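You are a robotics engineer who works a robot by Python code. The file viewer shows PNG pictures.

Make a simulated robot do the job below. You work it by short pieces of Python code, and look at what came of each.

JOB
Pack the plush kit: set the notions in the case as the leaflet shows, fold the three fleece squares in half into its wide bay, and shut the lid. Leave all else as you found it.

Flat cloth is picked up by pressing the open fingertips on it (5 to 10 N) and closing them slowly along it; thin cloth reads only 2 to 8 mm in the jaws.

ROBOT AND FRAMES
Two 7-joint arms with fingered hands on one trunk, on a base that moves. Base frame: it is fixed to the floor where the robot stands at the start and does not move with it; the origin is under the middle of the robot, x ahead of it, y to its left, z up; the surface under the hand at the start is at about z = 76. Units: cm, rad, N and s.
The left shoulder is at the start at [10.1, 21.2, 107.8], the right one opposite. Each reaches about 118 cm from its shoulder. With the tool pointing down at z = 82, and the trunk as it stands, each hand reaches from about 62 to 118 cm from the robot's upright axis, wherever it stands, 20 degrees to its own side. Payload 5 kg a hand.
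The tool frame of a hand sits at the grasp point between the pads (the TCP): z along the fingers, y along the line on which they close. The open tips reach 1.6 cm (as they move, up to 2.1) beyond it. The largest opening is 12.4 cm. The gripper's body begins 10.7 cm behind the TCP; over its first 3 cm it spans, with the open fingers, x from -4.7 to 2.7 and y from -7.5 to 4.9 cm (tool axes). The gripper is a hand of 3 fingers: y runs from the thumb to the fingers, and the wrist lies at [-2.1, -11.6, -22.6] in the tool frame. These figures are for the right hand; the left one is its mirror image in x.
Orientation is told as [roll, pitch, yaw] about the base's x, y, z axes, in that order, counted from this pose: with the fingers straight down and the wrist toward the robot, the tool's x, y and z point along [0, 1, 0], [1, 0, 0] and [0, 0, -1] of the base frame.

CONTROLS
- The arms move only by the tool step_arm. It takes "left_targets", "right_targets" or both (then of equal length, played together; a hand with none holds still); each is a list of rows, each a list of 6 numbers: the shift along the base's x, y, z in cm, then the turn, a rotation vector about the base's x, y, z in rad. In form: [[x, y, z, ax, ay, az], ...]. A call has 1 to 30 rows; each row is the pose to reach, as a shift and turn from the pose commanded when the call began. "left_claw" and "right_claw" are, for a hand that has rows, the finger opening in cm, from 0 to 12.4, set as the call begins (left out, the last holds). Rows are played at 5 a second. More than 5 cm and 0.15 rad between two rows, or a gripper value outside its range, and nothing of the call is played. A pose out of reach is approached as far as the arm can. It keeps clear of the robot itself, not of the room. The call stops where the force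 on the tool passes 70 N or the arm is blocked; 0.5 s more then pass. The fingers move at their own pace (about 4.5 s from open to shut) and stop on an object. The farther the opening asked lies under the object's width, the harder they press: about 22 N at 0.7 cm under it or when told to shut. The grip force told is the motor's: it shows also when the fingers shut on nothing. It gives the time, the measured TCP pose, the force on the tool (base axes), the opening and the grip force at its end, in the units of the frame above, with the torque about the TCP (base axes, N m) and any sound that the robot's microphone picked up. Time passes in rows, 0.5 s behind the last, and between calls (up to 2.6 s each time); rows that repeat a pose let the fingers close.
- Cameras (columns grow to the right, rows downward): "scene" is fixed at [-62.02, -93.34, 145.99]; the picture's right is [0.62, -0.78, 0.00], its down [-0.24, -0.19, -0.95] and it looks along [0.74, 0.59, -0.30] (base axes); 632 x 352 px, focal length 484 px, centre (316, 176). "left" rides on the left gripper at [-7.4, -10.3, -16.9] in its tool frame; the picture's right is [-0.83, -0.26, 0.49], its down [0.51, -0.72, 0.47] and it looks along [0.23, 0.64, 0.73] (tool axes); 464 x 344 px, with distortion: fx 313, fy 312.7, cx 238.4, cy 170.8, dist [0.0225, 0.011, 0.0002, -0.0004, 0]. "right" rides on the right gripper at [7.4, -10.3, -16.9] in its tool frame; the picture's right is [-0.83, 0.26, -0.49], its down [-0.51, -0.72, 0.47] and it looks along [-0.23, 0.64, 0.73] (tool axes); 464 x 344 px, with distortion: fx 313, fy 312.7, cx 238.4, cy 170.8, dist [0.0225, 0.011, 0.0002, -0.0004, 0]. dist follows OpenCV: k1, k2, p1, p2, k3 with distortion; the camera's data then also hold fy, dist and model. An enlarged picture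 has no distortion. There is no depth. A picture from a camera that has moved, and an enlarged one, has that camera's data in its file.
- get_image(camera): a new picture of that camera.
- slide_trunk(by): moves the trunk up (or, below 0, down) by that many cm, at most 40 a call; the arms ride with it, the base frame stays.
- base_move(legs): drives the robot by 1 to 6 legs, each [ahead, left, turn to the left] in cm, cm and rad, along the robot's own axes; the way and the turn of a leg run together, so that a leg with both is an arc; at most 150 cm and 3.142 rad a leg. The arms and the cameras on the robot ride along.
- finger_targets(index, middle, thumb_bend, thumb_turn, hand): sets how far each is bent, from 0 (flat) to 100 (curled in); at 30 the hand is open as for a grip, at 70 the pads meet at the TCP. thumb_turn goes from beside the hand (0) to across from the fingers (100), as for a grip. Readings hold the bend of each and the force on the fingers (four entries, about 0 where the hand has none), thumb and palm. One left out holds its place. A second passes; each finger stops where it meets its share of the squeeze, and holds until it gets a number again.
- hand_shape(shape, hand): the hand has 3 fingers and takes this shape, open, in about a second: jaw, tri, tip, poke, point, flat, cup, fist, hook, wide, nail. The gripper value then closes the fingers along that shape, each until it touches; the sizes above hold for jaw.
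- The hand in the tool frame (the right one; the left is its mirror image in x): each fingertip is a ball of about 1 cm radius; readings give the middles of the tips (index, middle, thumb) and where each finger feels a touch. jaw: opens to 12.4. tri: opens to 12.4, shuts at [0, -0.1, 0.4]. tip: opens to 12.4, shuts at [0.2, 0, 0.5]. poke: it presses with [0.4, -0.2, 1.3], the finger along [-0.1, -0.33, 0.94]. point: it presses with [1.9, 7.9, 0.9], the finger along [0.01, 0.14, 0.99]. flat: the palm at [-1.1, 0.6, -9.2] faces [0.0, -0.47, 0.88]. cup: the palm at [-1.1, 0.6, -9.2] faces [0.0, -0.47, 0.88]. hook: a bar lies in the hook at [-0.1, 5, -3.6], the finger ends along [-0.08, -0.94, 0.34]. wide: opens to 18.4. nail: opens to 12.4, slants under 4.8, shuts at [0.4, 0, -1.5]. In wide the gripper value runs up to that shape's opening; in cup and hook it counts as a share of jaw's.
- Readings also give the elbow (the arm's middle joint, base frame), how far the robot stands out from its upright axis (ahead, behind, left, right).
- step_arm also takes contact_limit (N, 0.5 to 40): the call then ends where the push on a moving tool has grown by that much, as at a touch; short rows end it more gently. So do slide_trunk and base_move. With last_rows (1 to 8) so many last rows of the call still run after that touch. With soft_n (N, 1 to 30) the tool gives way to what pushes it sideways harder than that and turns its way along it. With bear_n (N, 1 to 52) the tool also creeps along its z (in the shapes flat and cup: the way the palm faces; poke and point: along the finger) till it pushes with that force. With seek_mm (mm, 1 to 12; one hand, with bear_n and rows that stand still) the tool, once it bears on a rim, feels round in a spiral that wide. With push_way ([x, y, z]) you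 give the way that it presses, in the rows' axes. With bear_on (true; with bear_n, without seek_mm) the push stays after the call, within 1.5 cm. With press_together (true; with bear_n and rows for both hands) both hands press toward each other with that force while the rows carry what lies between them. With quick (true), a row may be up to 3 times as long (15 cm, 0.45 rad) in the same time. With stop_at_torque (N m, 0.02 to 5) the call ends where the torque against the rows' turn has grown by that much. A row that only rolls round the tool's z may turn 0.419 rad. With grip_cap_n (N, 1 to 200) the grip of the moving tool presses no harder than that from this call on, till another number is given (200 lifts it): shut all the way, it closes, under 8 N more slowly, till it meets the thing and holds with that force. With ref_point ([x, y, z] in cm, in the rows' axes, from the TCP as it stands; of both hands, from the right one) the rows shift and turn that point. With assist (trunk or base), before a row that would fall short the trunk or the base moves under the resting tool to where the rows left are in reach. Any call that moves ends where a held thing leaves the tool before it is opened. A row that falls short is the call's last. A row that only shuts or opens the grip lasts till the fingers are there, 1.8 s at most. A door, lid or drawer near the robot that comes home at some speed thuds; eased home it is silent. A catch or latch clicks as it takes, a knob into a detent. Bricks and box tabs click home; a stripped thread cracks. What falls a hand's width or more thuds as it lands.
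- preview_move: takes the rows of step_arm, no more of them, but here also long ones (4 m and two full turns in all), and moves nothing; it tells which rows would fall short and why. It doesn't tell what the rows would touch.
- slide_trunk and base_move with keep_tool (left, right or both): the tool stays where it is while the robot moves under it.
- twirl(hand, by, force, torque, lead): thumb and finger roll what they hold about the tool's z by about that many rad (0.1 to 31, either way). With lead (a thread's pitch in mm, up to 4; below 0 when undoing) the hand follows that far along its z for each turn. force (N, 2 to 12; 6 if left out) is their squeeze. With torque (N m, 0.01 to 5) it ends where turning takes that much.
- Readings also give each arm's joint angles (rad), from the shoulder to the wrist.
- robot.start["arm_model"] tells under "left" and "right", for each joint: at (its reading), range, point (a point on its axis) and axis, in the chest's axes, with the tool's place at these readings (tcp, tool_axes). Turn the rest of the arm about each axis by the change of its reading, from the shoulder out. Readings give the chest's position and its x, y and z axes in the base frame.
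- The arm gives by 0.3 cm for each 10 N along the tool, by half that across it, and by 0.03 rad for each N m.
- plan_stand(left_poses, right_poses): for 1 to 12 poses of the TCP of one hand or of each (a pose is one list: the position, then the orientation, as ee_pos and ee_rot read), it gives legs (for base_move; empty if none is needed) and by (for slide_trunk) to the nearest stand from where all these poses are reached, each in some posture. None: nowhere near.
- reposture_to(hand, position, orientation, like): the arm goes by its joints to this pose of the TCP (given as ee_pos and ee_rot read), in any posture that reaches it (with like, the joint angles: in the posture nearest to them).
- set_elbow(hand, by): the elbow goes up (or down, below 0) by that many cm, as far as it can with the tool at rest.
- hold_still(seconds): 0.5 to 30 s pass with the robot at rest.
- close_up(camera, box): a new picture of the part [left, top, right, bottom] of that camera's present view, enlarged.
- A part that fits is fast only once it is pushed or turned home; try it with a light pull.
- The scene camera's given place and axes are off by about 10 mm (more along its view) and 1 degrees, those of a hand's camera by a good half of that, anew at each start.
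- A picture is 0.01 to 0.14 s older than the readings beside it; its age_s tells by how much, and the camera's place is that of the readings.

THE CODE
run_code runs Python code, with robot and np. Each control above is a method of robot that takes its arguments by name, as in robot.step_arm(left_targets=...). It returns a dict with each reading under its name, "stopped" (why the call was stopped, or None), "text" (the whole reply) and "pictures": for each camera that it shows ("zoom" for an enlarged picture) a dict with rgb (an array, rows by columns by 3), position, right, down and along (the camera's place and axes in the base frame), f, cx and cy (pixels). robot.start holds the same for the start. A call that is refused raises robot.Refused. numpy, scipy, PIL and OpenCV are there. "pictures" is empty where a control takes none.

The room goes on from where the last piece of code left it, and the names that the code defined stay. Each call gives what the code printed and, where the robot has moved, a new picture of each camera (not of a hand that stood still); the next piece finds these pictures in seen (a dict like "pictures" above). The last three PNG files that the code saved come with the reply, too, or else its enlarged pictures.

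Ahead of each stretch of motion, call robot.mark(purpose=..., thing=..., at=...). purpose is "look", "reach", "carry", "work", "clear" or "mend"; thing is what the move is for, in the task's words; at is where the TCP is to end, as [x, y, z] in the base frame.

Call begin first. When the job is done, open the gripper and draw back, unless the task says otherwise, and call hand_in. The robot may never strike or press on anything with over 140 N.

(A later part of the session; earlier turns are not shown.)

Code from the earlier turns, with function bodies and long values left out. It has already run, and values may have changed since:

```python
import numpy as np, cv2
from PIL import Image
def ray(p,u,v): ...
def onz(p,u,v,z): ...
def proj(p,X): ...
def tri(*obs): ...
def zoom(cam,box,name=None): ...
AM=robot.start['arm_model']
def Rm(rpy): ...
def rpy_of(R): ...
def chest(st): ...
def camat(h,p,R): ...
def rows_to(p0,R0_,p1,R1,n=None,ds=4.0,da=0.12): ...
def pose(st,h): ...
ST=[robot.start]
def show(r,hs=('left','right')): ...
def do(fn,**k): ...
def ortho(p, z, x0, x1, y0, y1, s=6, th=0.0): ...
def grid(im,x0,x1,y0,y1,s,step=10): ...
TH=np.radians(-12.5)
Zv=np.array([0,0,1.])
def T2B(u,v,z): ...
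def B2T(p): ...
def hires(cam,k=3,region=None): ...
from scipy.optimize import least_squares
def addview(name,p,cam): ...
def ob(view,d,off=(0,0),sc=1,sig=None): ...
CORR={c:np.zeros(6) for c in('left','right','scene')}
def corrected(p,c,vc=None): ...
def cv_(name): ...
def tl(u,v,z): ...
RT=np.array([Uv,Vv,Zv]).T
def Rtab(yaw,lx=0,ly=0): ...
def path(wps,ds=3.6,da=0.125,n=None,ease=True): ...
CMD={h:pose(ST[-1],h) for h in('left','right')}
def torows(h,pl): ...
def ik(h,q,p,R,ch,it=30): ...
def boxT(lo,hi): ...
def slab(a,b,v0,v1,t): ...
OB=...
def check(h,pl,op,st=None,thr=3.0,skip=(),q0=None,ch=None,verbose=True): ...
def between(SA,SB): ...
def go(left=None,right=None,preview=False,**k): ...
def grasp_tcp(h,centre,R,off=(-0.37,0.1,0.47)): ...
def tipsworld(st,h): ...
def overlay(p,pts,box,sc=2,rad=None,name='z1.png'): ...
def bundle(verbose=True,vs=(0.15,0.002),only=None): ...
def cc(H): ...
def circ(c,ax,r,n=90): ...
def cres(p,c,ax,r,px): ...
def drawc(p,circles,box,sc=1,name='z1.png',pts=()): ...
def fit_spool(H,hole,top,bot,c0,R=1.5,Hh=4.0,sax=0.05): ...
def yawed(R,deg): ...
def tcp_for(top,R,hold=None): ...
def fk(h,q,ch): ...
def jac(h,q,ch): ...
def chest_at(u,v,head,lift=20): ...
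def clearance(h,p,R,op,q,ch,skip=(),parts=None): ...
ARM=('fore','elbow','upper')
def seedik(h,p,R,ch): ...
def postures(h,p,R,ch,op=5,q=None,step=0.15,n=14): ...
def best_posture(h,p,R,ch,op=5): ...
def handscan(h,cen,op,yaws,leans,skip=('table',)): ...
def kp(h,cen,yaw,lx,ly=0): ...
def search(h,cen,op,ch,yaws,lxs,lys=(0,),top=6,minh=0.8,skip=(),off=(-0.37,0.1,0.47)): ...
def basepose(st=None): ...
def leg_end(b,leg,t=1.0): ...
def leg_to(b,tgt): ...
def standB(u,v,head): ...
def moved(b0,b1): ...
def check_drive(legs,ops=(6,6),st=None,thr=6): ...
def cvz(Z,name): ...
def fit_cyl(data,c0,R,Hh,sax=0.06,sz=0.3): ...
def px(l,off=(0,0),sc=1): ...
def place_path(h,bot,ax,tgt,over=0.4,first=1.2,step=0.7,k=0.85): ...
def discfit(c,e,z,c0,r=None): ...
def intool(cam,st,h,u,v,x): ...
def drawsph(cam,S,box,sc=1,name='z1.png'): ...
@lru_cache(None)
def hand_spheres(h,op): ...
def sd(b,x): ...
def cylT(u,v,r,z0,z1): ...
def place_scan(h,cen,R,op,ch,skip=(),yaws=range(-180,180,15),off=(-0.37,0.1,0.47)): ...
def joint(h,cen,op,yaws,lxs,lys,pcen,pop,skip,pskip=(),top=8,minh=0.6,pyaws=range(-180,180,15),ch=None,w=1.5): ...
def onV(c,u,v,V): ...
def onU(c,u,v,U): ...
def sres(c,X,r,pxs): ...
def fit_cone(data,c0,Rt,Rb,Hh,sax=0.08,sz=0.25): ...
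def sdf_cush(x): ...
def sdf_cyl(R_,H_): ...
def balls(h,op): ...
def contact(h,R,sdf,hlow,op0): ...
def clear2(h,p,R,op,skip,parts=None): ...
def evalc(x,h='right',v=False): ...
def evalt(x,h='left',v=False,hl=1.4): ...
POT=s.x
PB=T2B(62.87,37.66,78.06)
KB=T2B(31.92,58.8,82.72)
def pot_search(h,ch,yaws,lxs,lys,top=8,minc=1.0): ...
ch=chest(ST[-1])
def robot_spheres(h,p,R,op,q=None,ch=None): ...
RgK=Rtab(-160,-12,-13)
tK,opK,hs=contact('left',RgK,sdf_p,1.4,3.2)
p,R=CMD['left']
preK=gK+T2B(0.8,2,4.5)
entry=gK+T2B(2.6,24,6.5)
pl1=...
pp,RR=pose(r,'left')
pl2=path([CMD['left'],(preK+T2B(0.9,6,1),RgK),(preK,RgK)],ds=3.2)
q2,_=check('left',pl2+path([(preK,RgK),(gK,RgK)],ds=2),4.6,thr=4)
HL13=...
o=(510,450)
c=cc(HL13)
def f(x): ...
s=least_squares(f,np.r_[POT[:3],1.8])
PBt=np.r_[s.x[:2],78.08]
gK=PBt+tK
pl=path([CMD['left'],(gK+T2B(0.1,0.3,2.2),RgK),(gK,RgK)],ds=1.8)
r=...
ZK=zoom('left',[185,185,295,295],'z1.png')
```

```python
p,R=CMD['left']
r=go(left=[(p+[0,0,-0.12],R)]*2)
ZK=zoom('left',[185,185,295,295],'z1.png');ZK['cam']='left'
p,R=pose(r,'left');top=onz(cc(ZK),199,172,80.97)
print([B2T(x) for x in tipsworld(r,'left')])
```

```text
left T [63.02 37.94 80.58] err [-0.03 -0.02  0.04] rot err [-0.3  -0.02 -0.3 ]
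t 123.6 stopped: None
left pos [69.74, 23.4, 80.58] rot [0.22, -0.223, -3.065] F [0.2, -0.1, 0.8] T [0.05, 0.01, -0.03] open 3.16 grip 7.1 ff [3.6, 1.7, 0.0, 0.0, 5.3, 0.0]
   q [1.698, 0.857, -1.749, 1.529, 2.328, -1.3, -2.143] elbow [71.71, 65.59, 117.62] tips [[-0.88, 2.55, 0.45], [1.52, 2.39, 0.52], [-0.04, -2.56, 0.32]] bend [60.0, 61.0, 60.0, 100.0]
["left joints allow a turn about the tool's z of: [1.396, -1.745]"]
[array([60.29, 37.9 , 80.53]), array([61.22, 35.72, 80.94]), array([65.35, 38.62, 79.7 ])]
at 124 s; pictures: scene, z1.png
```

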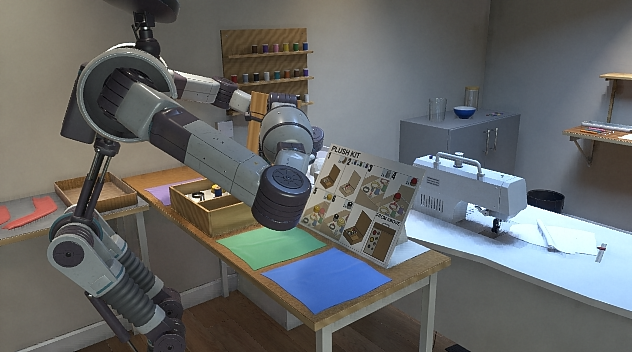

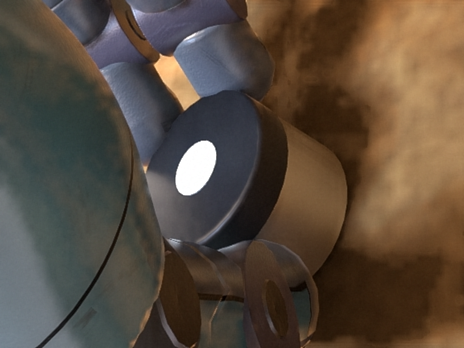

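```python
top=onz(cc(ZK),196,168,80.97);HOLD=dict(h='left',top=R.T@(top-[0,0,2.89]-p));print(B2T(top),HOLD)
p,R=CMD['left'];offL=T2B(-0.25,0.12,0)
for dy in(-5,-12,-20):
    Rp=yawed(RgK,dy);pre=tcp_for(KB-offL+[0,0,5.3],Rp);fin=tcp_for(KB-offL+[0,0,0.5],Rp)
    pll=path([(p,R),(p+T2B(0.8,2,3),R),(p+T2B(2.4,22,5),R),(T2B(64,71,87),yawed(R,5)),(T2B(55,77,90),yawed(R,10)),(T2B(41,74,93),yawed(R,dy/2)),(pre+T2B(1.5,5,2.3),Rp),(pre,Rp)],ds=4.2)
    print(dy);q,SB=check('left',pll,3.2,thr=4);check('left',[(fin+offL,Rp)],4,q0=q);go(left=pll+[(fin,Rp)],preview=True)
```

```text
[62.84 37.61 80.97] {'h': 'left', 'top': array([-0.29, -0.29,  2.49])}
-5
left 21 rows ikerr 0.000 {'table': (2.7, 'tip', 0), 'lid': (2.2, 'fing', 0), 'wallB': (3.0, 'fing', 0), 'socket': (2.9, 'thumb', 0), 'wall': (3.3, 'elbow', 16), 'wallL': (2.9, 'tip', 19)} q [ 1.7   1.59 -1.82  2.43  2.1  -1.25 -2.04] elbowT [ 32.46 103.36 126.22]
left 1 rows ikerr 0.000 {'wallF': (2.9, 'fing', 0), 'wallL': (1.1, 'thumb', 0), 'bay': (1.0, 'tip', 0), 'ringY': (1.6, 'tip', 0), 'ringK': (0.4, 'tip', 0), 'thimP': (2.5, 'tip', 0), 'tape': (1.3, 'tip', 0)} q [ 1.64  1.54 -1.89  2.37  2.04 -1.18 -2.09] elbowT [ 34.28 102.47 125.11]
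['every row is in reach']
-12
left 21 rows ikerr 0.000 {'table': (2.7, 'tip', 0), 'lid': (2.2, 'fing', 0), 'wallB': (3.0, 'fing', 0), 'socket': (2.9, 'thumb', 0), 'wall': (3.5, 'elbow', 15), 'wallL': (3.1, 'tip', 19)} q [ 1.7   1.54 -1.81  2.42  2.08 -1.32 -2.07] elbowT [ 34.71 102.29 125.54]
left 1 rows ikerr 0.000 {'wallF': (3.0, 'fing', 0), 'wallL': (1.6, 'thumb', 0), 'bay': (1.0, 'tip', 0), 'ringY': (1.4, 'tip', 0), 'ringK': (0.4, 'tip', 0), 'thimP': (2.8, 'tip', 0), 'tape': (1.0, 'tip', 0)} q [ 1.64  1.49 -1.87  2.37  2.02 -1.25 -2.12] elbowT [ 36.3  101.38 124.35]
['every row is in reach']
-20
left 21 rows ikerr 0.000 {'table': (2.7, 'tip', 0), 'lid': (2.2, 'fing', 0), 'wallB': (3.0, 'fing', 0), 'socket': (2.9, 'thumb', 0), 'wall': (3.7, 'elbow', 15), 'wallL': (3.4, 'tip', 19)} q [ 1.7   1.48 -1.8   2.41  2.07 -1.4  -2.1 ] elbowT [ 37.18 100.93 124.78]
left 1 rows ikerr 0.000 {'wallL': (1.6, 'tip', 0), 'bay': (1.0, 'tip', 0), 'ringY': (1.4, 'tip', 0), 'ringK': (0.4, 'tip', 0), 'tape': (0.8, 'tip', 0)} q [ 1.64  1.43 -1.86  2.36  1.99 -1.33 -2.15] elbowT [ 38.53 100.01 123.47]
['every row is in reach']
at 124 s; pictures: scene
```

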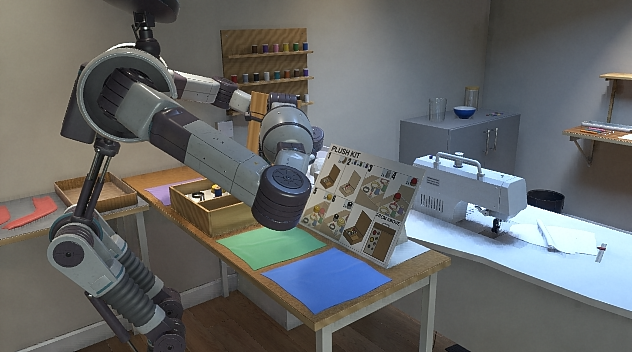

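```python
dy=-10;Rp=yawed(RgK,dy);pre=tcp_for(KB-offL+[0,0,5.3],Rp);fin=tcp_for(KB-offL+[0,0,0.5],Rp)
pll=path([(p,R),(p+T2B(0.8,2,3),R),(p+T2B(2.4,22,5),R),(T2B(64,70,87),yawed(R,3)),(T2B(55,74,90),yawed(R,4)),(T2B(43,71,92.5),yawed(R,-3)),(pre+T2B(3,4.5,2.2),Rp),(pre,Rp)],ds=4.2)
q,SB=check('left',pll,3.2,thr=5.5);go(left=pll,preview=True)
qq=np.array(ST[-1]['left_joint angles']);cl=[]
for a,b in pll:
    qq,_=ik('left',qq,a,b,ch);cl.append(clearance('left',a,b,3.2,qq,ch,skip=[k for k in OB if k not in('lid','handle','wall')]))
print(cl)
```

```text
left 19 rows ikerr 0.000 {'table': (2.7, 'tip', 0), 'lid': (2.2, 'fing', 0), 'handle': (4.3, 'fore', 0), 'wallB': (3.0, 'fing', 0), 'socket': (3.0, 'thumb', 0), 'rail': (4.6, 'tip', 0), 'wallL': (3.2, 'tip', 17), 'wall': (4.2, 'elbow', 14), 'tape': (4.6, 'tip', 18), 'spB': (5.0, 'tip', 18), 'ringY': (5.4, 'tip', 18), 'ringK': (5.0, 'tip', 18)} q [ 1.71  1.55 -1.82  2.42  2.09 -1.3  -2.06] elbowT [ 34.08 102.6  125.74]
['every row is in reach']
[(2.2, 'lid', 'fing'), (2.5, 'lid', 'fore'), (2.9, 'lid', 'fing'), (3.2, 'lid', 'fing'), (3.4, 'lid', 'fing'), (3.5, 'lid', 'fing'), (3.2, 'lid', 'fing'), (3.6, 'lid', 'fing'), (4.3, 'lid', 'fing'), (5.1, 'lid', 'fing'), (6.4, 'lid', 'tip'), (5.9, 'wall', 'elbow'), (5.0, 'wall', 'elbow'), (4.4, 'wall', 'elbow'), (4.2, 'wall', 'elbow'), (4.5, 'wall', 'elbow'), (4.4, 'lid', 'wrist'), (5.2, 'lid', 'wrist'), (5.7, 'lid', 'fore')]
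at 124 s; pictures: scene
```

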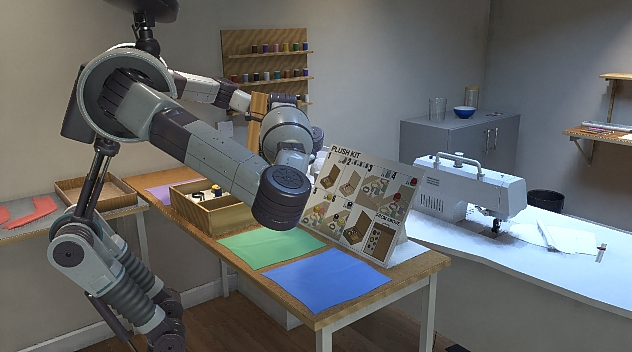

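```python
robot.mark(purpose='carry',thing='black pot',at=[float(x) for x in fin])
r=go(left=pll)
HL14=hires('left',4,region=(190,180,370,344));Image.fromarray(HL14['rgb'][720:,760:1480]).save('z1.png')
ZR=zoom('right',[35,0,135,100],'z2.png')
```

```text
left T [32.34 58.99 90.56] err [-0.06  0.02  0.04] rot err [-0.05  0.29 -0.05]
t 127.9 stopped: None
left pos [44.34, 50.59, 90.56] rot [0.215, -0.227, 3.049] F [-0.1, 0.0, -0.2] T [0.0, -0.02, 0.0] open 2.82 grip 7.4 ff [6.4, 2.8, 0.1, 0.0, 9.2, 0.0]
   q [1.655, 1.55, -1.77, 2.421, 2.091, -1.307, -2.059] elbow [55.5, 92.78, 125.7] tips [[-0.84, 2.39, 0.5], [1.56, 2.27, 0.45], [0.0, -2.44, 0.36]] bend [61.0, 61.0, 61.0, 100.0]
["left joints allow a turn about the tool's z of: [0.698, -1.396]"]
at 128 s; pictures: scene, left, z1.png, z2.png
```

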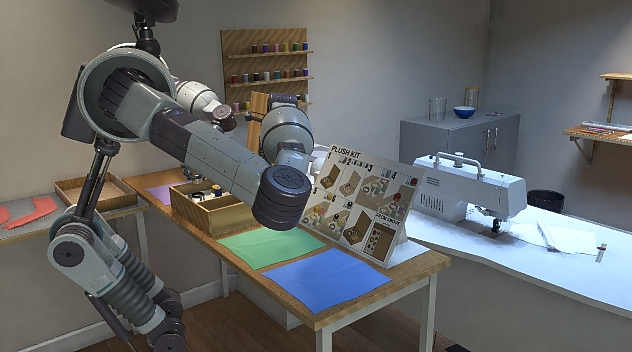

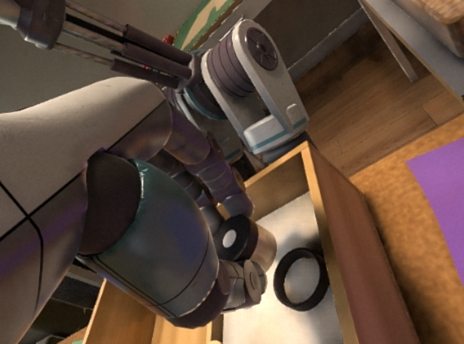

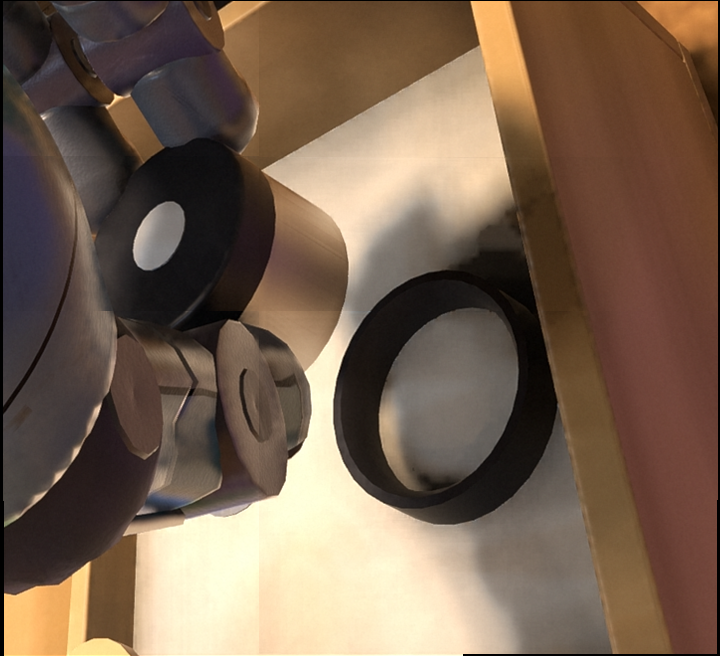

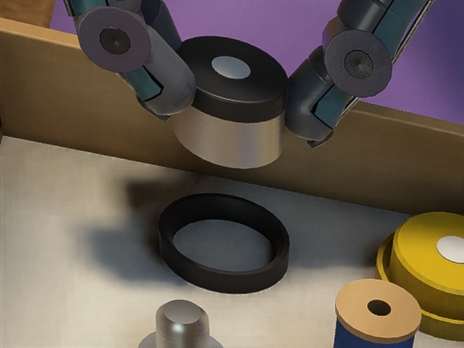

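```python
o=(760,720);c=cc(HL14);zr=cvz(ZR,'R12')
def ringfit(c,top,bot,inner,c0,r=2.35):
    s=least_squares(lambda x:np.r_[cres(c,np.r_[x[:2],83.72],Zv,x[2],top),cres(c,np.r_[x[:2],82.72],Zv,x[2],bot),cres(c,np.r_[x[:2],82.72],Zv,x[2]-0.27,inner)],np.r_[c0[:2],r]);print('ring',B2T(np.r_[s.x[:2],0]),s.x[2],np.round(s.fun,2));return np.r_[s.x[:2],82.72]
k1=ringfit(c,px([(334,400),(352,335),(400,284),(445,270),(345,462)],o),px([(445,524),(500,505),(545,445)],o),px([(380,400),(400,352),(440,317),(480,307)],o),KB)
k2=ringfit(zr,px([(160,222),(180,199),(215,194),(260,208),(289,238)]),px([(165,260),(195,285),(235,294),(272,284)]),px([(180,230),(215,219),(255,231)]),KB)
off=KB-k1;cL=corrected(HL14,CORR['left'],np.r_[off,0,0,0]);zr2=dict(zr);zr2['position']=zr['position']+(KB-k2)
p,R=pose(ST[-1],'left');b0=p+R@HOLD['top']+off;print('pred',B2T(b0))
def f(x):
    ax=np.array([x[3],x[4],1.]);ax/=np.linalg.norm(ax);b=x[:3]
    r=[(proj(cL,b+2.89*ax)-px((159,236),o))/cL['f']*20*2,(proj(zr2,b+2.89*ax)-[231,67.5])/zr['f']*45*2,
       cres(cL,b+2.77*ax,ax,1.8,px([(95,255),(135,178),(195,139),(228,150)],o)),cres(cL,b,ax,1.76,px([(330,218),(348,260),(342,315),(315,362)],o)),
       cres(zr2,b,ax,1.76,px([(180,143),(205,160),(245,168),(275,161)])),cres(zr2,b+2.77*ax,ax,1.8,px([(190,41),(215,36),(260,48),(288,78)]))]
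    return np.r_[np.concatenate(r)/0.04,(b[2]-b0[2])/0.25,x[3]/0.1,x[4]/0.1]
s=least_squares(f,np.r_[b0,0,0]);bot=s.x[:3];ax=np.r_[s.x[3:],1];ax/=np.linalg.norm(ax);print(B2T(bot),ax@RT,np.round(s.fun,1),B2T(KB))
```

```text
ring [32.26 58.69  0.  ] 2.260309399377016 [ 0.03  0.09  0.08  0.08  0.01  0.01 -0.   -0.01 -0.05 -0.08 -0.1  -0.04]
ring [31.97 58.72  0.  ] 2.251597543012258 [ 0.02  0.05  0.04 -0.03  0.07 -0.    0.    0.01 -0.04 -0.08  0.01 -0.06]
pred [31.75 58.81 88.06]
[32.   58.87 88.12] [-0.  0.  1.] [-2.   1.7 -1.2 -3.7 -1.6 -0.6  1.1  1.2  0.5 -2.  -2.9 -3.8  0.  -1.9 -2.7 -0.2 -2.6  0.   0.9  0.9  0.3 -0.   0. ] [31.92 58.8  82.72]
at 128 s; pictures: none, as the robot has not moved
```

```python
pl=place_path('left',bot,ax,KB,k=0.0,over=0.1,step=0.7)
z0=CMD['left'][0][2]
r=go(left=pl,contact_limit=3);print('went down',z0-CMD['left'][0][2],'of',bot[2]-82.72)
ZR2=zoom('right',[35,25,135,105],'z1.png');ZY=zoom('left',[195,190,315,310],'z2.png')
```

```text
left T [32.34 58.89 85.36] err [ 0.02 -0.    0.34] rot err [-0.09  0.17 -0.16]
t 130.9 stopped: stopped in row 8 (left hand): the force on the tool changed by as much as was asked; the commanded pose now lies on the row's line, as far along as the tool got
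left pos [44.32, 50.49, 85.36] rot [0.216, -0.225, 3.047] F [0.3, -0.1, 0.3] T [0.0, 0.02, 0.01] open 3.04 grip 8.4 ff [5.9, 2.0, 0.1, 0.1, 8.4, 0.0]
   q [1.566, 1.494, -1.803, 2.358, 2.023, -1.23, -2.11] elbow [57.09, 91.31, 124.19] tips [[-0.84, 2.39, 0.5], [1.62, 2.42, 0.48], [0.03, -2.58, 0.3]] bend [61.0, 61.0, 60.0, 100.0]
["left joints allow a turn about the tool's z of: [0.873, -1.745]", "stopped in row 8 (left hand): the force on the tool changed by as much as was asked; the commanded pose now lies on the row's line, as far along as the tool got"]
went down 5.1616217600856515 of 5.403962520146649
at 131 s; pictures: scene, left, z1.png, z2.png
```

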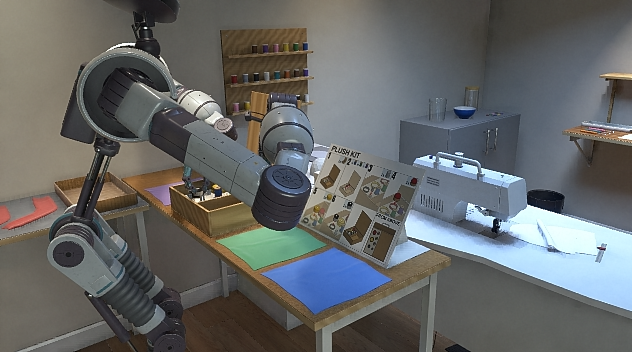

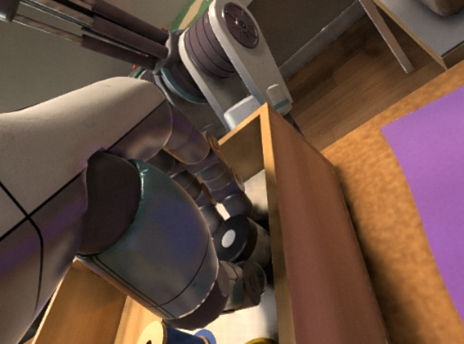

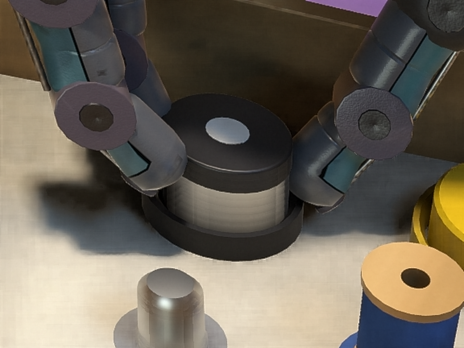

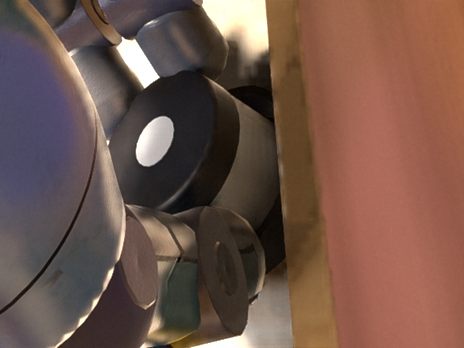

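```python
robot.mark(purpose='clear',thing='black pot',at=[float(x) for x in CMD['left'][0]+[0,0,6]])
r=go(left=[CMD['left']],left_claw=4.3)
c=corrected(seen['left'],CORR['left'])
print('floor behind',[B2T(onz(c,u,v,0)) for u,v in((330,72),(370,30),(300,100))])
OB['pot']=cylT(31.92,58.8,1.8,82,85.6)
CL=dict(green=(34.8,14.4),blue=(34.45,-13.4),purple=(35.7,81.0))
def two(c,z,far,d=9,yl=-90,yr=90):
    s=1 if far=='left' else -1
    return {'left':(T2B(c[0]+s*d,c[1],z),Rtab(yl)),'right':(T2B(c[0]-s*d,c[1],z),Rtab(yr))}
def pair_eval(P,ch,op=5):
    out={};SS={}
    for h,(p,R) in P.items():
        o_=[x for x in postures(h,p,R,ch,op) if x[1]>0.1]
        good=[x for x in o_ if x[0][0]>4]
        out[h]=None if not good else '%d post. elb z %.0f..%.0f m%.2f'%(len(good),good[0][3][2],good[-1][3][2],max(x[1] for x in good))
    return out
for stand in((-15,33,0,20),(-15,43,0,20),(-10,43,10,20),(-15,22,0,20),(-20,35,0,10)):
    chx=chest_at(*stand);print(stand)
    for n,c_,far,z in(('purple',CL['purple'],'left',80),('bayL',(38.6,41.5),'left',83),('bayLhi',(38.6,36,),'left',101),('green',CL['green'],'right',80),('blue',CL['blue'],'right',80),('bayR',(38.6,41.5),'right',83),('greenL',CL['green'],'left',80),('blueL',CL['blue'],'left',80)):
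        print('   ',n,pair_eval(two(c_,z,far),chx))
```

```text
left T [32.33 58.88 85.36] err [-0.01 -0.    0.  ] rot err [-0.01  0.11  0.11]
t 132.1 stopped: None
left pos [44.31, 50.49, 85.36] rot [0.216, -0.227, 3.049] F [0.1, -0.2, -0.1] T [0.04, 0.04, -0.02] open 4.3 grip 0.0 ff [0.1, 0.0, 0.1, 0.0, 0.1, 0.0]
   q [1.566, 1.494, -1.805, 2.358, 2.023, -1.23, -2.112] elbow [57.2, 91.29, 124.18] tips [[-0.94, 3.12, 0.43], [1.61, 3.12, 0.49], [0.01, -3.33, 0.26]] bend [56.0, 56.0, 56.0, 100.0]
["left joints allow a turn about the tool's z of: [0.873, -1.745]"]
floor behind [array([-122.65,   52.06,    0.  ]), array([-131.35,   79.74,    0.  ]), array([-118.69,   30.14,    0.  ])]
(-15, 33, 0, 20)
    purple {'left': '17 post. elb z 96..122 m0.81', 'right': '8 post. elb z 98..118 m0.20'}
    bayL {'left': None, 'right': '24 post. elb z 81..134 m0.34'}
    bayLhi {'left': '5 post. elb z 132..141 m0.18', 'right': '21 post. elb z 90..148 m0.17'}
    green {'left': '13 post. elb z 99..131 m0.42', 'right': '24 post. elb z 84..129 m0.65'}
    blue {'left': '8 post. elb z 100..122 m0.23', 'right': '23 post. elb z 93..127 m0.83'}
    bayR {'left': '5 post. elb z 130..138 m0.22', 'right': None}
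    greenL {'left': '11 post. elb z 100..127 m0.77', 'right': '27 post. elb z 83..128 m0.24'}
    blueL {'left': None, 'right': '26 post. elb z 125..139 m0.56'}
(-15, 43, 0, 20)
    purple {'left': '5 post. elb z 96..105 m0.66', 'right': '13 post. elb z 97..132 m0.41'}
    bayL {'left': None, 'right': '24 post. elb z 82..133 m0.27'}
    bayLhi {'left': '20 post. elb z 95..144 m0.65', 'right': '21 post. elb z 91..141 m0.12'}
    green {'left': '9 post. elb z 98..123 m0.59', 'right': '24 post. elb z 87..128 m0.72'}
    blue {'left': None, 'right': '23 post. elb z 96..126 m0.73'}
    bayR {'left': None, 'right': None}
    greenL {'left': '12 post. elb z 100..129 m0.57', 'right': '27 post. elb z 91..127 m0.31'}
    blueL {'left': None, 'right': '24 post. elb z 123..138 m0.63'}
(-10, 43, 10, 20)
    purple {'left': '5 post. elb z 96..105 m0.66', 'right': '14 post. elb z 99..134 m0.55'}
    bayL {'left': None, 'right': None}
    bayLhi {'left': '15 post. elb z 96..137 m0.63', 'right': None}
    green {'left': '10 post. elb z 98..126 m0.44', 'right': '27 post. elb z 92..127 m0.52'}
    blue {'left': None, 'right': '22 post. elb z 124..134 m0.52'}
    bayR {'left': '13 post. elb z 97..129 m0.27', 'right': None}
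    greenL {'left': '12 post. elb z 98..129 m0.40', 'right': '26 post. elb z 123..140 m0.18'}
    blueL {'left': None, 'right': '20 post. elb z 101..140 m0.58'}
(-15, 22, 0, 20)
    purple {'left': '17 post. elb z 98..121 m0.69', 'right': None}
    bayL {'left': '1 post. elb z 136..136 m0.18', 'right': '21 post. elb z 81..135 m0.47'}
    bayLhi {'left': '9 post. elb z 132..148 m0.33', 'right': '21 post. elb z 91..154 m0.28'}
    green {'left': '9 post. elb z 97..118 m0.30', 'right': '21 post. elb z 87..129 m0.63'}
    blue {'left': '12 post. elb z 83..125 m0.46', 'right': '24 post. elb z 88..127 m0.78'}
    bayR {'left': '17 post. elb z 98..124 m0.28', 'right': None}
    greenL {'left': '12 post. elb z 100..128 m0.70', 'right': '27 post. elb z 80..130 m0.22'}
    blueL {'left': '12 post. elb z 99..127 m0.43', 'right': '27 post. elb z 101..126 m0.39'}
(-20, 35, 0, 10)
    purple {'left': '14 post. elb z 97..116 m0.75', 'right': '9 post. elb z 97..123 m0.24'}
    bayL {'left': None, 'right': '15 post. elb z 91..133 m0.31'}
    bayLhi {'left': '6 post. elb z 119..131 m0.15', 'right': '18 post. elb z 91..138 m0.23'}
    green {'left': '10 post. elb z 99..128 m0.41', 'right': '19 post. elb z 86..123 m0.65'}
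    blue {'left': None, 'right': '20 post. elb z 90..118 m0.73'}
    bayR {'left': '9 post. elb z 117..135 m0.24', 'right': None}
    greenL {'left': '9 post. elb z 99..122 m0.73', 'right': '25 post. elb z 77..120 m0.20'}
    blueL {'left': None, 'right': '25 post. elb z 113..135 m0.55'}
at 132 s; pictures: scene, left
```

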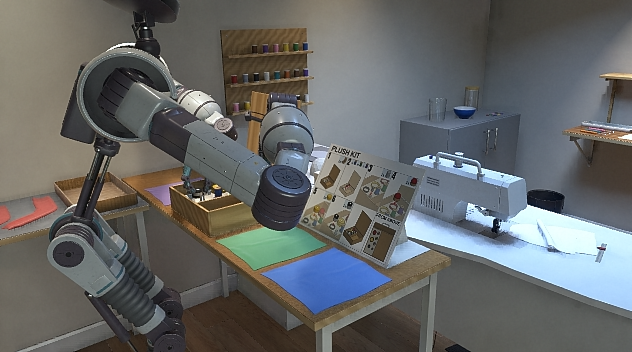

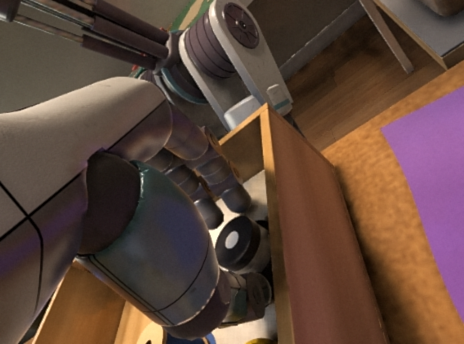

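```python
def detail(P,ch,op=4):
    for h,(p,R) in P.items():
        o_=postures(h,p,R,ch,op,n=22)
        print('     ',h,clearance(h,p,R,op,None,None,('table',)),[(int(x[3][2]),x[0][0],x[1]) for x in o_[::3]])
for stand in((-14,32,0,20),(-20,32,0,20)):
    chx=chest_at(*stand);print(stand)
    for n,c_,far,z in(('purple',CL['purple'],'left',80),('bayL',(38.6,41.5),'left',83),('bayLhi',(38.6,34),'left',101),('green',CL['green'],'right',80),('blue',CL['blue'],'right',80),('bayR',(38.6,41.5),'right',83),('bayRhi',(38.6,34),'right',101)):
        print('  ',n);detail(two(c_,z,far,8.5),chx)
```

```text
(-14, 32, 0, 20)
   purple
      left (9.9, 'wallL', 'fing') [(91, -0.2, 0.06), (97, 5.7, 0.28), (104, 12.4, 0.5), (110, 12.8, 0.66), (115, 11.5, 0.77), (118, 11.1, 0.76), (121, 11.0, 0.66), (124, 11.1, 0.56), (127, 11.7, 0.3)]
      right (6.9, 'side', 'fing') [(88, 0.6, 0.02), (91, -0.4, 0.11), (97, 4.9, 0.17), (105, 9.7, 0.17), (115, 12.0, 0.12), (124, 11.8, 0.03)]
   bayL
      left (1.7, 'div', 'tip') [(127, 3.7, 0.03), (132, 3.9, 0.14), (136, 4.2, 0.05)]
      right (1.1, 'div', 'fing') [(80, 2.8, 0.13), (80, 1.9, 0.04), (83, 4.5, 0.34), (88, 4.9, 0.34), (95, 11.0, 0.34), (103, 14.0, 0.34), (111, 14.5, 0.34), (120, 14.4, 0.34), (128, 14.2, 0.34), (133, 14.0, 0.22), (137, 13.8, 0.14), (139, 13.7, 0.08)]
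   bayLhi
      left (7.0, 'lid', 'tip') [(91, -2.2, 0.03), (96, 5.1, 0.27), (103, 6.9, 0.51), (111, 6.9, 0.56), (119, 6.9, 0.56), (127, 7.0, 0.56), (135, 7.0, 0.56), (141, 7.1, 0.36), (147, 7.3, 0.18)]
      right (12.4, 'wallR', 'tip') [(88, 3.7, 0.07), (94, 10.3, 0.15), (103, 18.8, 0.15), (112, 24.6, 0.15), (120, 24.6, 0.15), (129, 24.6, 0.15), (138, 24.6, 0.15), (147, 24.6, 0.15), (153, 24.7, 0.1), (155, 24.9, 0.04)]
   green
      left (9.4, 'wallF', 'cam') [(80, 0.3, 0.29), (80, 1.7, 0.21), (82, -1.1, 0.4), (83, 3.7, 0.02), (89, -1.6, 0.4), (96, 3.8, 0.4), (104, 9.6, 0.4), (113, 11.7, 0.4), (122, 11.4, 0.4), (128, 11.2, 0.3), (133, 11.0, 0.2), (136, 10.9, 0.12), (139, 11.0, 0.06)]
      right (5.1, 'leaf', 'tip') [(82, 3.1, 0.02), (85, 5.3, 0.24), (91, 9.3, 0.47), (98, 11.1, 0.61), (104, 11.1, 0.61), (110, 11.1, 0.61), (116, 11.1, 0.61), (121, 11.2, 0.61), (126, 11.3, 0.36), (131, 11.5, 0.13)]
   blue
      left (22.1, 'leaf', 'tip') [(86, 7.9, 0.01), (87, 1.0, 0.13), (92, -1.8, 0.21), (99, 6.7, 0.25), (108, 13.6, 0.23), (117, 16.3, 0.16), (127, 18.9, 0.06)]
      right (5.5, 'leaf', 'tip') [(89, 9.2, 0.06), (95, 13.2, 0.3), (103, 13.2, 0.52), (110, 13.3, 0.7), (114, 13.3, 0.82), (118, 13.4, 0.8), (121, 13.5, 0.71), (123, 13.5, 0.62), (126, 13.6, 0.34), (130, 13.5, 0.02)]
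   bayR
      left (1.7, 'div', 'tip') [(126, 14.8, 0.03), (133, 14.9, 0.25), (138, 15.1, 0.12), (140, 15.4, 0.07), (140, 15.1, 0.05), (141, 14.8, 0.04), (141, 14.6, 0.03), (141, 14.5, 0.02), (141, 14.4, 0.01)]
      right (1.1, 'div', 'fing') [(84, 2.3, 0.15), (84, 1.6, 0.25), (85, -1.6, 0.04), (89, 3.6, 0.51), (96, 3.5, 0.72), (103, 3.4, 0.74), (111, 3.4, 0.74), (119, 3.4, 0.73), (127, 3.4, 0.46), (133, 3.5, 0.28), (136, 3.8, 0.17), (138, 4.2, 0.1)]
   bayRhi
      left (12.2, 'wallR', 'tip') [(88, 1.1, 0.08), (95, 4.4, 0.13), (104, 13.1, 0.13), (112, 21.7, 0.13), (120, 20.6, 0.13), (128, 20.6, 0.13), (136, 22.1, 0.13), (144, 23.4, 0.13), (151, 23.5, 0.08)]
      right (7.0, 'lid', 'tip') [(91, 6.8, 0.03), (96, 10.0, 0.26), (103, 9.9, 0.5), (111, 9.9, 0.58), (119, 9.9, 0.58), (127, 9.9, 0.58), (135, 10.0, 0.58), (142, 10.2, 0.38), (147, 10.5, 0.21), (151, 10.8, 0.03)]
(-20, 32, 0, 20)
   purple
      left (9.9, 'wallL', 'fing') [(92, 1.1, 0.05), (97, 5.7, 0.24), (103, 11.6, 0.43), (108, 14.4, 0.59), (113, 13.7, 0.71), (117, 13.2, 0.74), (120, 13.2, 0.6), (124, 13.6, 0.45), (128, 14.1, 0.2)]
      right (6.9, 'side', 'fing') [(91, 1.9, 0.03), (94, 2.8, 0.12), (101, 7.5, 0.17), (109, 10.6, 0.16), (117, 12.2, 0.11), (125, 12.2, 0.01)]
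   bayL
      left (1.7, 'div', 'tip') [(126, 3.8, 0.02), (131, 4.1, 0.08)]
      right (1.1, 'div', 'fing') [(81, 2.8, 0.12), (81, 4.5, 0.23), (83, 6.6, 0.36), (89, 7.3, 0.47), (96, 11.9, 0.47), (104, 14.1, 0.47), (112, 14.4, 0.47), (121, 14.5, 0.47), (130, 14.4, 0.35), (136, 14.2, 0.18), (138, 14.0, 0.11), (139, 13.8, 0.08)]
   bayLhi
      left (7.0, 'lid', 'tip') [(128, 7.0, 0.02), (135, 7.1, 0.11), (141, 7.3, 0.03)]
      right (12.4, 'wallR', 'tip') [(89, 5.6, 0.05), (95, 10.7, 0.29), (103, 18.7, 0.29), (111, 24.6, 0.29), (120, 24.6, 0.29), (128, 24.6, 0.29), (137, 24.7, 0.29), (145, 24.7, 0.29), (150, 24.9, 0.16), (153, 25.2, 0.07)]
   green
      left (9.4, 'wallF', 'cam') [(81, 1.4, 0.26), (81, 0.3, 0.36), (82, 2.9, 0.09), (85, -0.1, 0.52), (91, 1.3, 0.52), (98, 5.8, 0.52), (107, 10.0, 0.52), (116, 11.9, 0.52), (124, 11.6, 0.43), (130, 11.3, 0.27), (134, 11.1, 0.19)]
      right (5.1, 'leaf', 'tip') [(83, 4.5, 0.01), (86, 6.2, 0.2), (91, 9.6, 0.42), (97, 11.2, 0.64), (104, 11.2, 0.77), (110, 11.2, 0.77), (116, 11.2, 0.77), (121, 11.3, 0.66), (126, 11.5, 0.38), (131, 11.4, 0.16)]
   blue
      left (22.1, 'leaf', 'tip') []
      right (5.5, 'leaf', 'tip') [(90, 9.3, 0.02), (94, 12.9, 0.22), (101, 13.3, 0.43), (107, 13.3, 0.61), (112, 13.4, 0.74), (116, 13.4, 0.8), (120, 13.5, 0.67), (123, 13.6, 0.54), (127, 13.5, 0.29)]
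   bayR
      left (1.7, 'div', 'tip') [(126, 14.7, 0.02), (132, 14.6, 0.23), (137, 14.5, 0.12), (139, 14.4, 0.06), (140, 14.4, 0.03)]
      right (1.1, 'div', 'fing') [(86, 2.9, 0.18), (87, 3.9, 0.28), (88, -0.1, 0.04), (91, 3.6, 0.52), (97, 3.5, 0.72), (104, 3.5, 0.85), (112, 3.5, 0.88), (119, 3.5, 0.74), (126, 3.6, 0.49), (131, 3.8, 0.31), (134, 4.2, 0.18)]
   bayRhi
      left (12.2, 'wallR', 'tip') [(129, 21.8, 0.06), (136, 23.4, 0.25), (144, 23.5, 0.15), (150, 23.6, 0.04)]
      right (7.0, 'lid', 'tip') [(93, 9.1, 0.05), (97, 10.1, 0.27), (104, 10.0, 0.5), (112, 10.0, 0.71), (120, 10.0, 0.75), (127, 10.1, 0.75), (135, 10.2, 0.62), (141, 10.4, 0.38), (146, 10.7, 0.18)]
at 132 s; pictures: none, as the robot has not moved
```

```python
def sync(wl,wr,ds=4.0,da=0.135,n=None):
    a=path(wl,ds,da);b=path(wr,ds,da);n=n or max(len(a),len(b));return path(wl,ds,da,n=n),path(wr,ds,da,n=n)
def emul(seq,q,chx,op=3,skip=('table',)):
    for name,(pl,pr) in seq:
        SS={};txt=name+': '
        for h,pp in(('left',pl),('right',pr)):
            qq=q[h];rg=np.array(AM[h]['range']);mm=9;me=0;wc=(99,);SS[h]=[];mj=None
            for a,b in pp:
                qq,e=ik(h,qq,a,b,chx);me=max(me,e);m=np.minimum(qq-rg[:,0],rg[:,1]-qq)
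                if m.min()<mm: mm=m.min();mj=m.argmin()+1
                wc=min(wc,clearance(h,a,b,op,qq,chx,skip),clearance(h,a,b,op,qq,chx,(),ARM));SS[h].append(robot_spheres(h,a,b,op,qq,chx))
            q[h]=qq;txt+=' %s err%.2f j%d:%.2f %s elb%s |'%(h[0],me,mj,mm,wc,B2T(fk(h,qq,chx)[2][3]).round(0))
        print(txt,between(SS['left'],SS['right']))
    return q
def cloth_seq(cur,name,far,d=8.5):
    c_=CL[name];W=lambda c,z:two(c,z,far,d);cb=38.6
    A=[W(c_,92),W(c_,80)]
    if name=='purple': B_=[W(c_,80),W((c_[0],c_[1]-1),96),W((cb,68),102),W((cb,45),102),W((cb,34),96),W((cb,34),91),W((cb,41.5),83)]
    else: B_=[W(c_,80),W((c_[0]+1,c_[1]+1),95),W((cb,24),101),W((cb,34),99),W((cb,34.5),91),W((cb,41.5),83)]
    C=[W((cb,41.5),83),W((cb,41),96)]
    s=[(name+' reach',sync([cur['left']]+[w['left'] for w in A],[cur['right']]+[w['right'] for w in A])),(name+' carry',sync([w['left'] for w in B_],[w['right'] for w in B_])),(name+' up',sync([w['left'] for w in C],[w['right'] for w in C]))]
    return s,C[-1]
p,R=CMD['left'];lift=path([(p,R),(p+[0,0,5.5],R),(T2B(36,56,99),Rtab(-135,-4,-4))])
qL,_=check('left',lift,4.3)
for stand in((-14,32,0),(-12,28,0),(-14,32,8)):
  for order in((('green','right'),('blue','right'),('purple','right')),(('green','left'),('blue','left'),('purple','left'))):
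    print(stand,order)
    Rz,tt=moved(basepose(),standB(*stand));c0=chest(ST[-1]);chx=(Rz@c0[0]+tt,Rz@c0[1])
    cur={'left':(Rz@lift[-1][0]+tt,Rz@lift[-1][1]),'right':(Rz@CMD['right'][0]+tt,Rz@CMD['right'][1])};q={'left':qL.copy(),'right':np.array(ST[-1]['right_joint angles'])}
    for name,far in order:
        s,cur=cloth_seq(cur,name,far);q=emul(s[:2],q,chx)
```

```text
left 8 rows ikerr 0.085 {'wallL': (2.1, 'tip', 0), 'bay': (2.7, 'tip', 0), 'ringY': (2.4, 'tip', 0), 'ringK': (2.0, 'tip', 0), 'tape': (1.9, 'tip', 0), 'pot': (0.9, 'tip', 0)} q [ 2.64  1.7  -2.43  2.46  2.08 -1.24 -1.37] elbowT [ 29.03 104.5  123.28]
(-14, 32, 0) (('green', 'right'), ('blue', 'right'), ('purple', 'right'))
green reach:  l err0.12 j3:0.04 (8.5, 'wall', 'elbow') elb[ 39.  64. 123.] | r err0.00 j4:0.21 (5.1, 'leaf', 'tip') elb[ 13. -27. 106.] | (6.2, 'body', 'cam', 12)
green carry:  l err0.00 j3:0.03 (0.6, 'wallR', 'tip') elb[ 27.  86. 135.] | r err0.00 j4:0.51 (1.1, 'wallR', 'tip') elb[ 27.  -8. 102.] | (7.3, 'body', 'cam', 14)
blue reach:  l err0.00 j3:0.07 (7.3, 'wallR', 'tip') elb[ 37.  35. 126.] | r err0.00 j4:0.53 (5.4, 'leaf', 'tip') elb[  4. -34. 115.] | (7.3, 'body', 'cam', 17)
blue carry:  l err0.00 j3:0.07 (0.6, 'wallR', 'fing') elb[ 26.  86. 134.] | r err0.00 j4:0.55 (1.1, 'wallR', 'tip') elb[ 27.  -8. 102.] | (7.3, 'body', 'cam', 21)
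purple reach:  l err0.00 j3:0.03 (6.6, 'wallL', 'tip') elb[ -8. 101. 125.] | r err0.00 j2:0.10 (6.0, 'lid', 'fore') elb[ 30.  28. 104.] | (7.3, 'body', 'cam', 14)
purple carry:  l err0.00 j4:0.11 (0.1, 'wallR', 'fing') elb[ 25.  88. 133.] | r err0.00 j2:0.11 (0.6, 'wallR', 'tip') elb[ 27.  -8. 100.] | (7.3, 'body', 'cam', 21)
(-14, 32, 0) (('green', 'left'), ('blue', 'left'), ('purple', 'left'))
green reach:  l err0.08 j3:0.04 (5.1, 'leaf', 'tip') elb[ 40.  55. 136.] | r err0.00 j4:0.09 (9.2, 'wallR', 'fing') elb[  4. -33. 112.] | (1.3, 'fing', 'fing', 8)
green carry:  l err0.00 j3:0.15 (0.6, 'wallR', 'tip') elb[ 30.  83. 132.] | r err0.00 j4:0.09 (1.1, 'wallR', 'tip') elb[ 22. -13.  98.] | (7.3, 'cam', 'body', 14)
blue reach:  l err0.00 j2:0.03 (5.4, 'leaf', 'tip') elb[ 36.  33. 128.] | r err0.00 j4:0.10 (7.2, 'wallR', 'tip') elb[ -6. -37. 128.] | (7.3, 'cam', 'body', 17)
blue carry:  l err0.00 j2:0.04 (0.6, 'wallR', 'fing') elb[ 29.  83. 131.] | r err0.00 j4:0.12 (1.1, 'wallR', 'tip') elb[ 21. -12.  97.] | (7.3, 'cam', 'body', 21)
purple reach:  l err0.00 j3:0.24 (6.1, 'lid', 'tip') elb[ 10.  98. 128.] | r err0.00 j2:0.14 (4.9, 'wallR', 'fore') elb[26. 25. 98.] | (7.3, 'cam', 'body', 14)
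purple carry:  l err0.00 j3:0.24 (0.1, 'wallR', 'fing') elb[ 29.  83. 131.] | r err0.00 j2:0.14 (0.6, 'wallR', 'tip') elb[ 19. -11.  94.] | (7.3, 'cam', 'body', 21)
(-12, 28, 0) (('green', 'right'), ('blue', 'right'), ('purple', 'right'))
green reach:  l err0.12 j3:0.04 (8.8, 'wallF', 'tip') elb[ 39.  64. 122.] | r err0.00 j4:0.21 (5.1, 'leaf', 'tip') elb[ 16. -30. 105.] | (6.2, 'body', 'cam', 11)
green carry:  l err0.00 j3:0.06 (0.6, 'wallR', 'tip') elb[ 23.  87. 132.] | r err0.00 j4:0.45 (1.1, 'wallR', 'tip') elb[ 30. -10. 101.] | (7.3, 'body', 'cam', 14)
blue reach:  l err0.00 j4:0.08 (7.3, 'wallR', 'tip') elb[ 40.  36. 122.] | r err0.00 j4:0.47 (5.4, 'leaf', 'tip') elb[  5. -38. 115.] | (7.3, 'body', 'cam', 17)
blue carry:  l err0.00 j4:0.08 (0.6, 'wallR', 'fing') elb[ 23.  88. 132.] | r err0.00 j4:0.49 (1.1, 'wallR', 'tip') elb[ 30. -10. 101.] | (7.3, 'body', 'cam', 21)
purple reach:  l err0.00 j3:0.05 (6.6, 'wallL', 'tip') elb[-10.  97. 123.] | r err0.02 j2:0.03 (6.0, 'lid', 'fore') elb[ 33.  27. 108.] | (7.3, 'body', 'cam', 14)
purple carry:  l err0.00 j4:0.07 (0.1, 'wallR', 'fing') elb[ 22.  88. 131.] | r err0.00 j2:0.03 (0.6, 'wallR', 'tip') elb[ 33. -11. 107.] | (7.3, 'body', 'cam', 21)
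(-12, 28, 0) (('green', 'left'), ('blue', 'left'), ('purple', 'left'))
green reach:  l err0.08 j3:0.03 (5.1, 'leaf', 'tip') elb[ 41.  53. 137.] | r err0.00 j4:0.03 (9.2, 'wallR', 'fing') elb[  7. -35. 109.] | (1.6, 'fing', 'fing', 7)
green carry:  l err0.00 j3:0.10 (0.6, 'wallR', 'tip') elb[ 29.  82. 132.] | r err0.00 j4:0.04 (1.1, 'wallR', 'tip') elb[ 25. -13.  97.] | (7.3, 'cam', 'body', 14)
blue reach:  l err0.00 j2:0.06 (5.4, 'leaf', 'tip') elb[ 38.  31. 132.] | r err0.00 j4:0.05 (7.2, 'wallR', 'tip') elb[ -4. -41. 128.] | (7.3, 'cam', 'body', 17)
blue carry:  l err0.00 j2:0.07 (0.6, 'wallR', 'fing') elb[ 29.  82. 132.] | r err0.00 j4:0.07 (1.1, 'wallR', 'tip') elb[ 25. -13.  96.] | (7.3, 'cam', 'body', 21)
purple reach:  l err0.00 j3:0.15 (6.1, 'lid', 'tip') elb[ 10.  94. 128.] | r err0.00 j2:0.05 (5.6, 'wallR', 'fore') elb[27. 25. 98.] | (7.3, 'cam', 'body', 14)
purple carry:  l err0.00 j3:0.15 (0.1, 'wallR', 'fing') elb[ 29.  82. 132.] | r err0.00 j2:0.05 (0.6, 'wallR', 'tip') elb[ 22. -11.  93.] | (7.3, 'cam', 'body', 21)
(-14, 32, 8) (('green', 'right'), ('blue', 'right'), ('purple', 'right'))
green reach:  l err0.13 j3:0.03 (8.0, 'wall', 'elbow') elb[ 35.  47. 141.] | r err0.00 j4:0.20 (5.1, 'leaf', 'tip') elb[ 15. -28. 111.] | (6.3, 'body', 'cam', 13)
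green carry:  l err0.00 j5:0.03 (0.6, 'wallR', 'tip') elb[ 26.  83. 137.] | r err0.00 j4:0.44 (1.1, 'wallR', 'tip') elb[ 30. -10. 102.] | (7.3, 'body', 'cam', 14)
blue reach:  l err0.00 j2:0.03 (7.3, 'wallR', 'tip') elb[ 34.  39. 118.] | r err0.00 j4:0.45 (5.4, 'leaf', 'tip') elb[  7. -34. 123.] | (7.3, 'body', 'cam', 17)
blue carry:  l err0.00 j2:0.04 (0.6, 'wallR', 'fing') elb[ 18.  91. 123.] | r err0.00 j4:0.47 (1.1, 'wallR', 'tip') elb[ 29.  -9. 102.] | (7.3, 'body', 'cam', 21)
purple reach:  l err0.00 j4:0.20 (6.6, 'wallL', 'tip') elb[ -8. 102. 125.] | r err0.00 j2:0.26 (6.0, 'lid', 'fore') elb[ 33.  27. 102.] | (7.3, 'body', 'cam', 14)
purple carry:  l err0.00 j4:0.19 (0.1, 'wallR', 'fing') elb[ 20.  91. 125.] | r err0.00 j2:0.27 (0.6, 'wallR', 'tip') elb[ 28.  -9. 100.] | (7.3, 'body', 'cam', 21)
(-14, 32, 8) (('green', 'left'), ('blue', 'left'), ('purple', 'left'))
green reach:  l err0.09 j3:0.03 (5.1, 'leaf', 'tip') elb[ 37.  56. 134.] | r err0.00 j4:0.03 (9.2, 'wallR', 'fing') elb[  8. -33. 118.] | (-0.4, 'fing', 'fing', 9)
green carry:  l err0.00 j3:0.22 (0.6, 'wallR', 'tip') elb[ 28.  82. 132.] | r err0.01 j4:0.04 (1.1, 'wallR', 'tip') elb[ 25. -13. 100.] | (7.3, 'cam', 'body', 14)
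blue reach:  l err0.00 j2:0.03 (5.4, 'leaf', 'tip') elb[ 33.  39. 115.] | r err0.00 j4:0.04 (7.2, 'wallR', 'tip') elb[ -2. -36. 134.] | (7.3, 'cam', 'body', 17)
blue carry:  l err0.00 j2:0.04 (0.6, 'wallR', 'fing') elb[ 23.  87. 118.] | r err0.00 j4:0.05 (1.1, 'wallR', 'tip') elb[ 23. -12.  97.] | (7.3, 'cam', 'body', 21)
purple reach:  l err0.00 j4:0.64 (6.1, 'lid', 'tip') elb[  6.  98. 119.] | r err0.00 j4:0.18 (3.1, 'wallR', 'elbow') elb[28. 26. 96.] | (7.3, 'cam', 'body', 14)
purple carry:  l err0.00 j4:0.63 (0.1, 'wallR', 'fing') elb[ 23.  86. 118.] | r err0.00 j4:0.10 (0.6, 'wallR', 'tip') elb[ 20. -11.  94.] | (7.3, 'cam', 'body', 21)
at 132 s; pictures: none, as the robot has not moved
```

```python
p,R=CMD['left'];lift=path([(p,R),(p+[0,0,5],R),(p+T2B(2,-1,11),R)],ds=3.6)
check('left',lift,4.3);go(left=lift,preview=True)
r=go(left=lift)
ZR2=zoom('right',[50,30,250,140],'z1.png')
leg=leg_to(basepose(),standB(-16,31,3));print(leg);check_drive([leg],(4.3,4.7))
```

```text
left 5 rows ikerr 0.000 {'wallL': (2.0, 'tip', 0), 'bay': (2.3, 'tip', 0), 'ringY': (2.1, 'tip', 0), 'ringK': (1.6, 'tip', 0), 'tape': (1.6, 'tip', 0), 'pot': (0.8, 'tip', 0)} q [ 1.72  1.55 -1.66  2.43  2.21 -1.4  -1.99] elbowT [ 34.27 102.55 126.37]
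['every row is in reach']
left T [34.39 57.87 96.43] err [ 0.05 -0.01  0.07] rot err [-0.01  0.11  0.11]
t 133.5 stopped: None
left pos [46.1, 49.06, 96.43] rot [0.216, -0.227, 3.049] F [0.0, -0.6, -0.2] T [0.09, 0.01, -0.07] open 4.32 grip 0.0 ff [0.0, 0.0, 0.0, 0.1, 0.0, 0.1]
   q [1.677, 1.555, -1.614, 2.433, 2.211, -1.4, -1.988] elbow [55.6, 92.69, 126.41] tips [[-0.94, 3.12, 0.43], [1.53, 3.09, 0.53], [0.03, -3.21, 0.3]] bend [56.0, 56.0, 55.0, 100.0]
["left joints allow a turn about the tool's z of: [0.698, -1.047]"]
[-14.511727696097308, -13.219310961607038, 0.41119372106053864]
base T [-16.  31.   0.] 2.9999999999999996 [array([ 8.86, 59.41, 96.43]), array([28.22, 34.19, 98.92])]
{'left': (4.8, 'lid', 'fore'), 'right': (8.8, 'lid', 'fing')}
at 134 s; pictures: scene, left, z1.png
```

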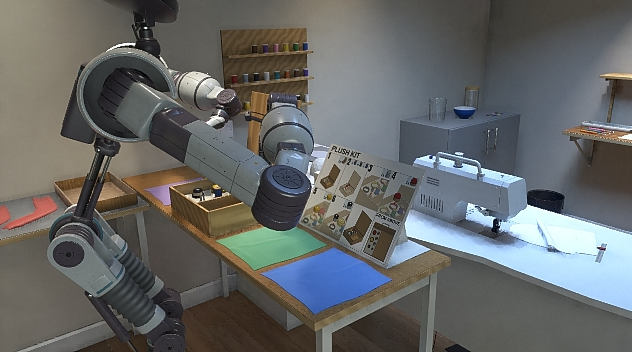

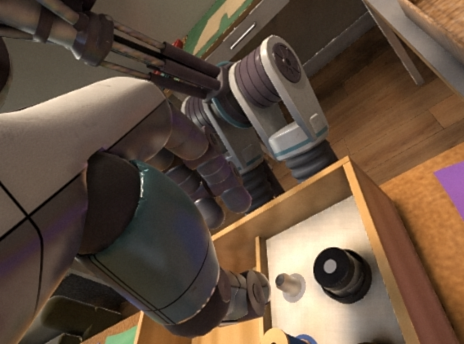

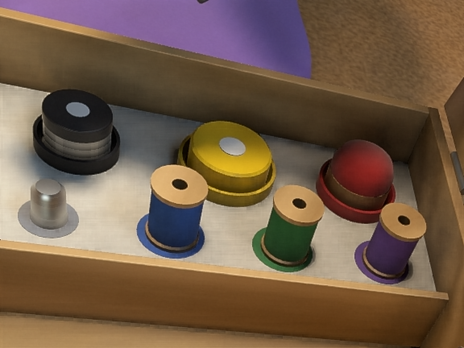

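```python
robot.mark(purpose='reach',thing='green fleece square',at=[float(x) for x in T2B(43.3,14.1,80)])
r=do('base_move',legs=[leg]);show(r);b=basepose();print(B2T(np.r_[b[:2],0]),np.degrees(b[2]-TH))
for h in CMD: CMD[h]=pose(r,h);print(h,B2T(CMD[h][0]))
HS5=hires('scene',4,region=(140,170,400,320));Image.fromarray(HS5['rgb'][680:1280,560:1600]).save('z1.png')
```

```text
t 135.8 stopped: None
left pos [21.26, 55.99, 96.41] rot [0.217, -0.227, -2.824] F [0.2, -0.3, 0.1] T [0.05, 0.02, -0.03] open 4.32 grip 0.0 ff [0.1, 0.0, 0.0, 0.0, 0.0, 0.1]
   q [1.676, 1.555, -1.614, 2.433, 2.211, -1.398, -1.99] elbow [12.71, 99.89, 126.3] tips [[-0.94, 3.12, 0.43], [1.53, 3.09, 0.53], [0.03, -3.21, 0.3]] bend [56.0, 56.0, 55.0, 100.0]
right pos [34.75, 27.18, 99.0] rot [0.134, -0.005, 1.273] F [-0.6, -0.1, -0.1] T [0.03, -0.09, -0.05] open 4.76 grip 0.1 ff [0.1, 0.0, 0.0, 0.0, 0.0, 0.1]
   q [1.353, 0.764, -1.051, 2.321, 1.417, -1.255, -0.007] elbow [18.59, -23.8, 107.59] tips [[0.92, 3.28, 0.52], [-1.56, 3.32, 0.34], [0.02, -3.45, 0.31]] bend [55.0, 55.0, 54.0, 100.0]
[]
[-15.95  30.82   0.  ] 2.6451259237498412
left [ 8.64 59.26 96.41]
right [28.04 34.06 99.  ]
at 136 s; pictures: scene, right, left, z1.png
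```

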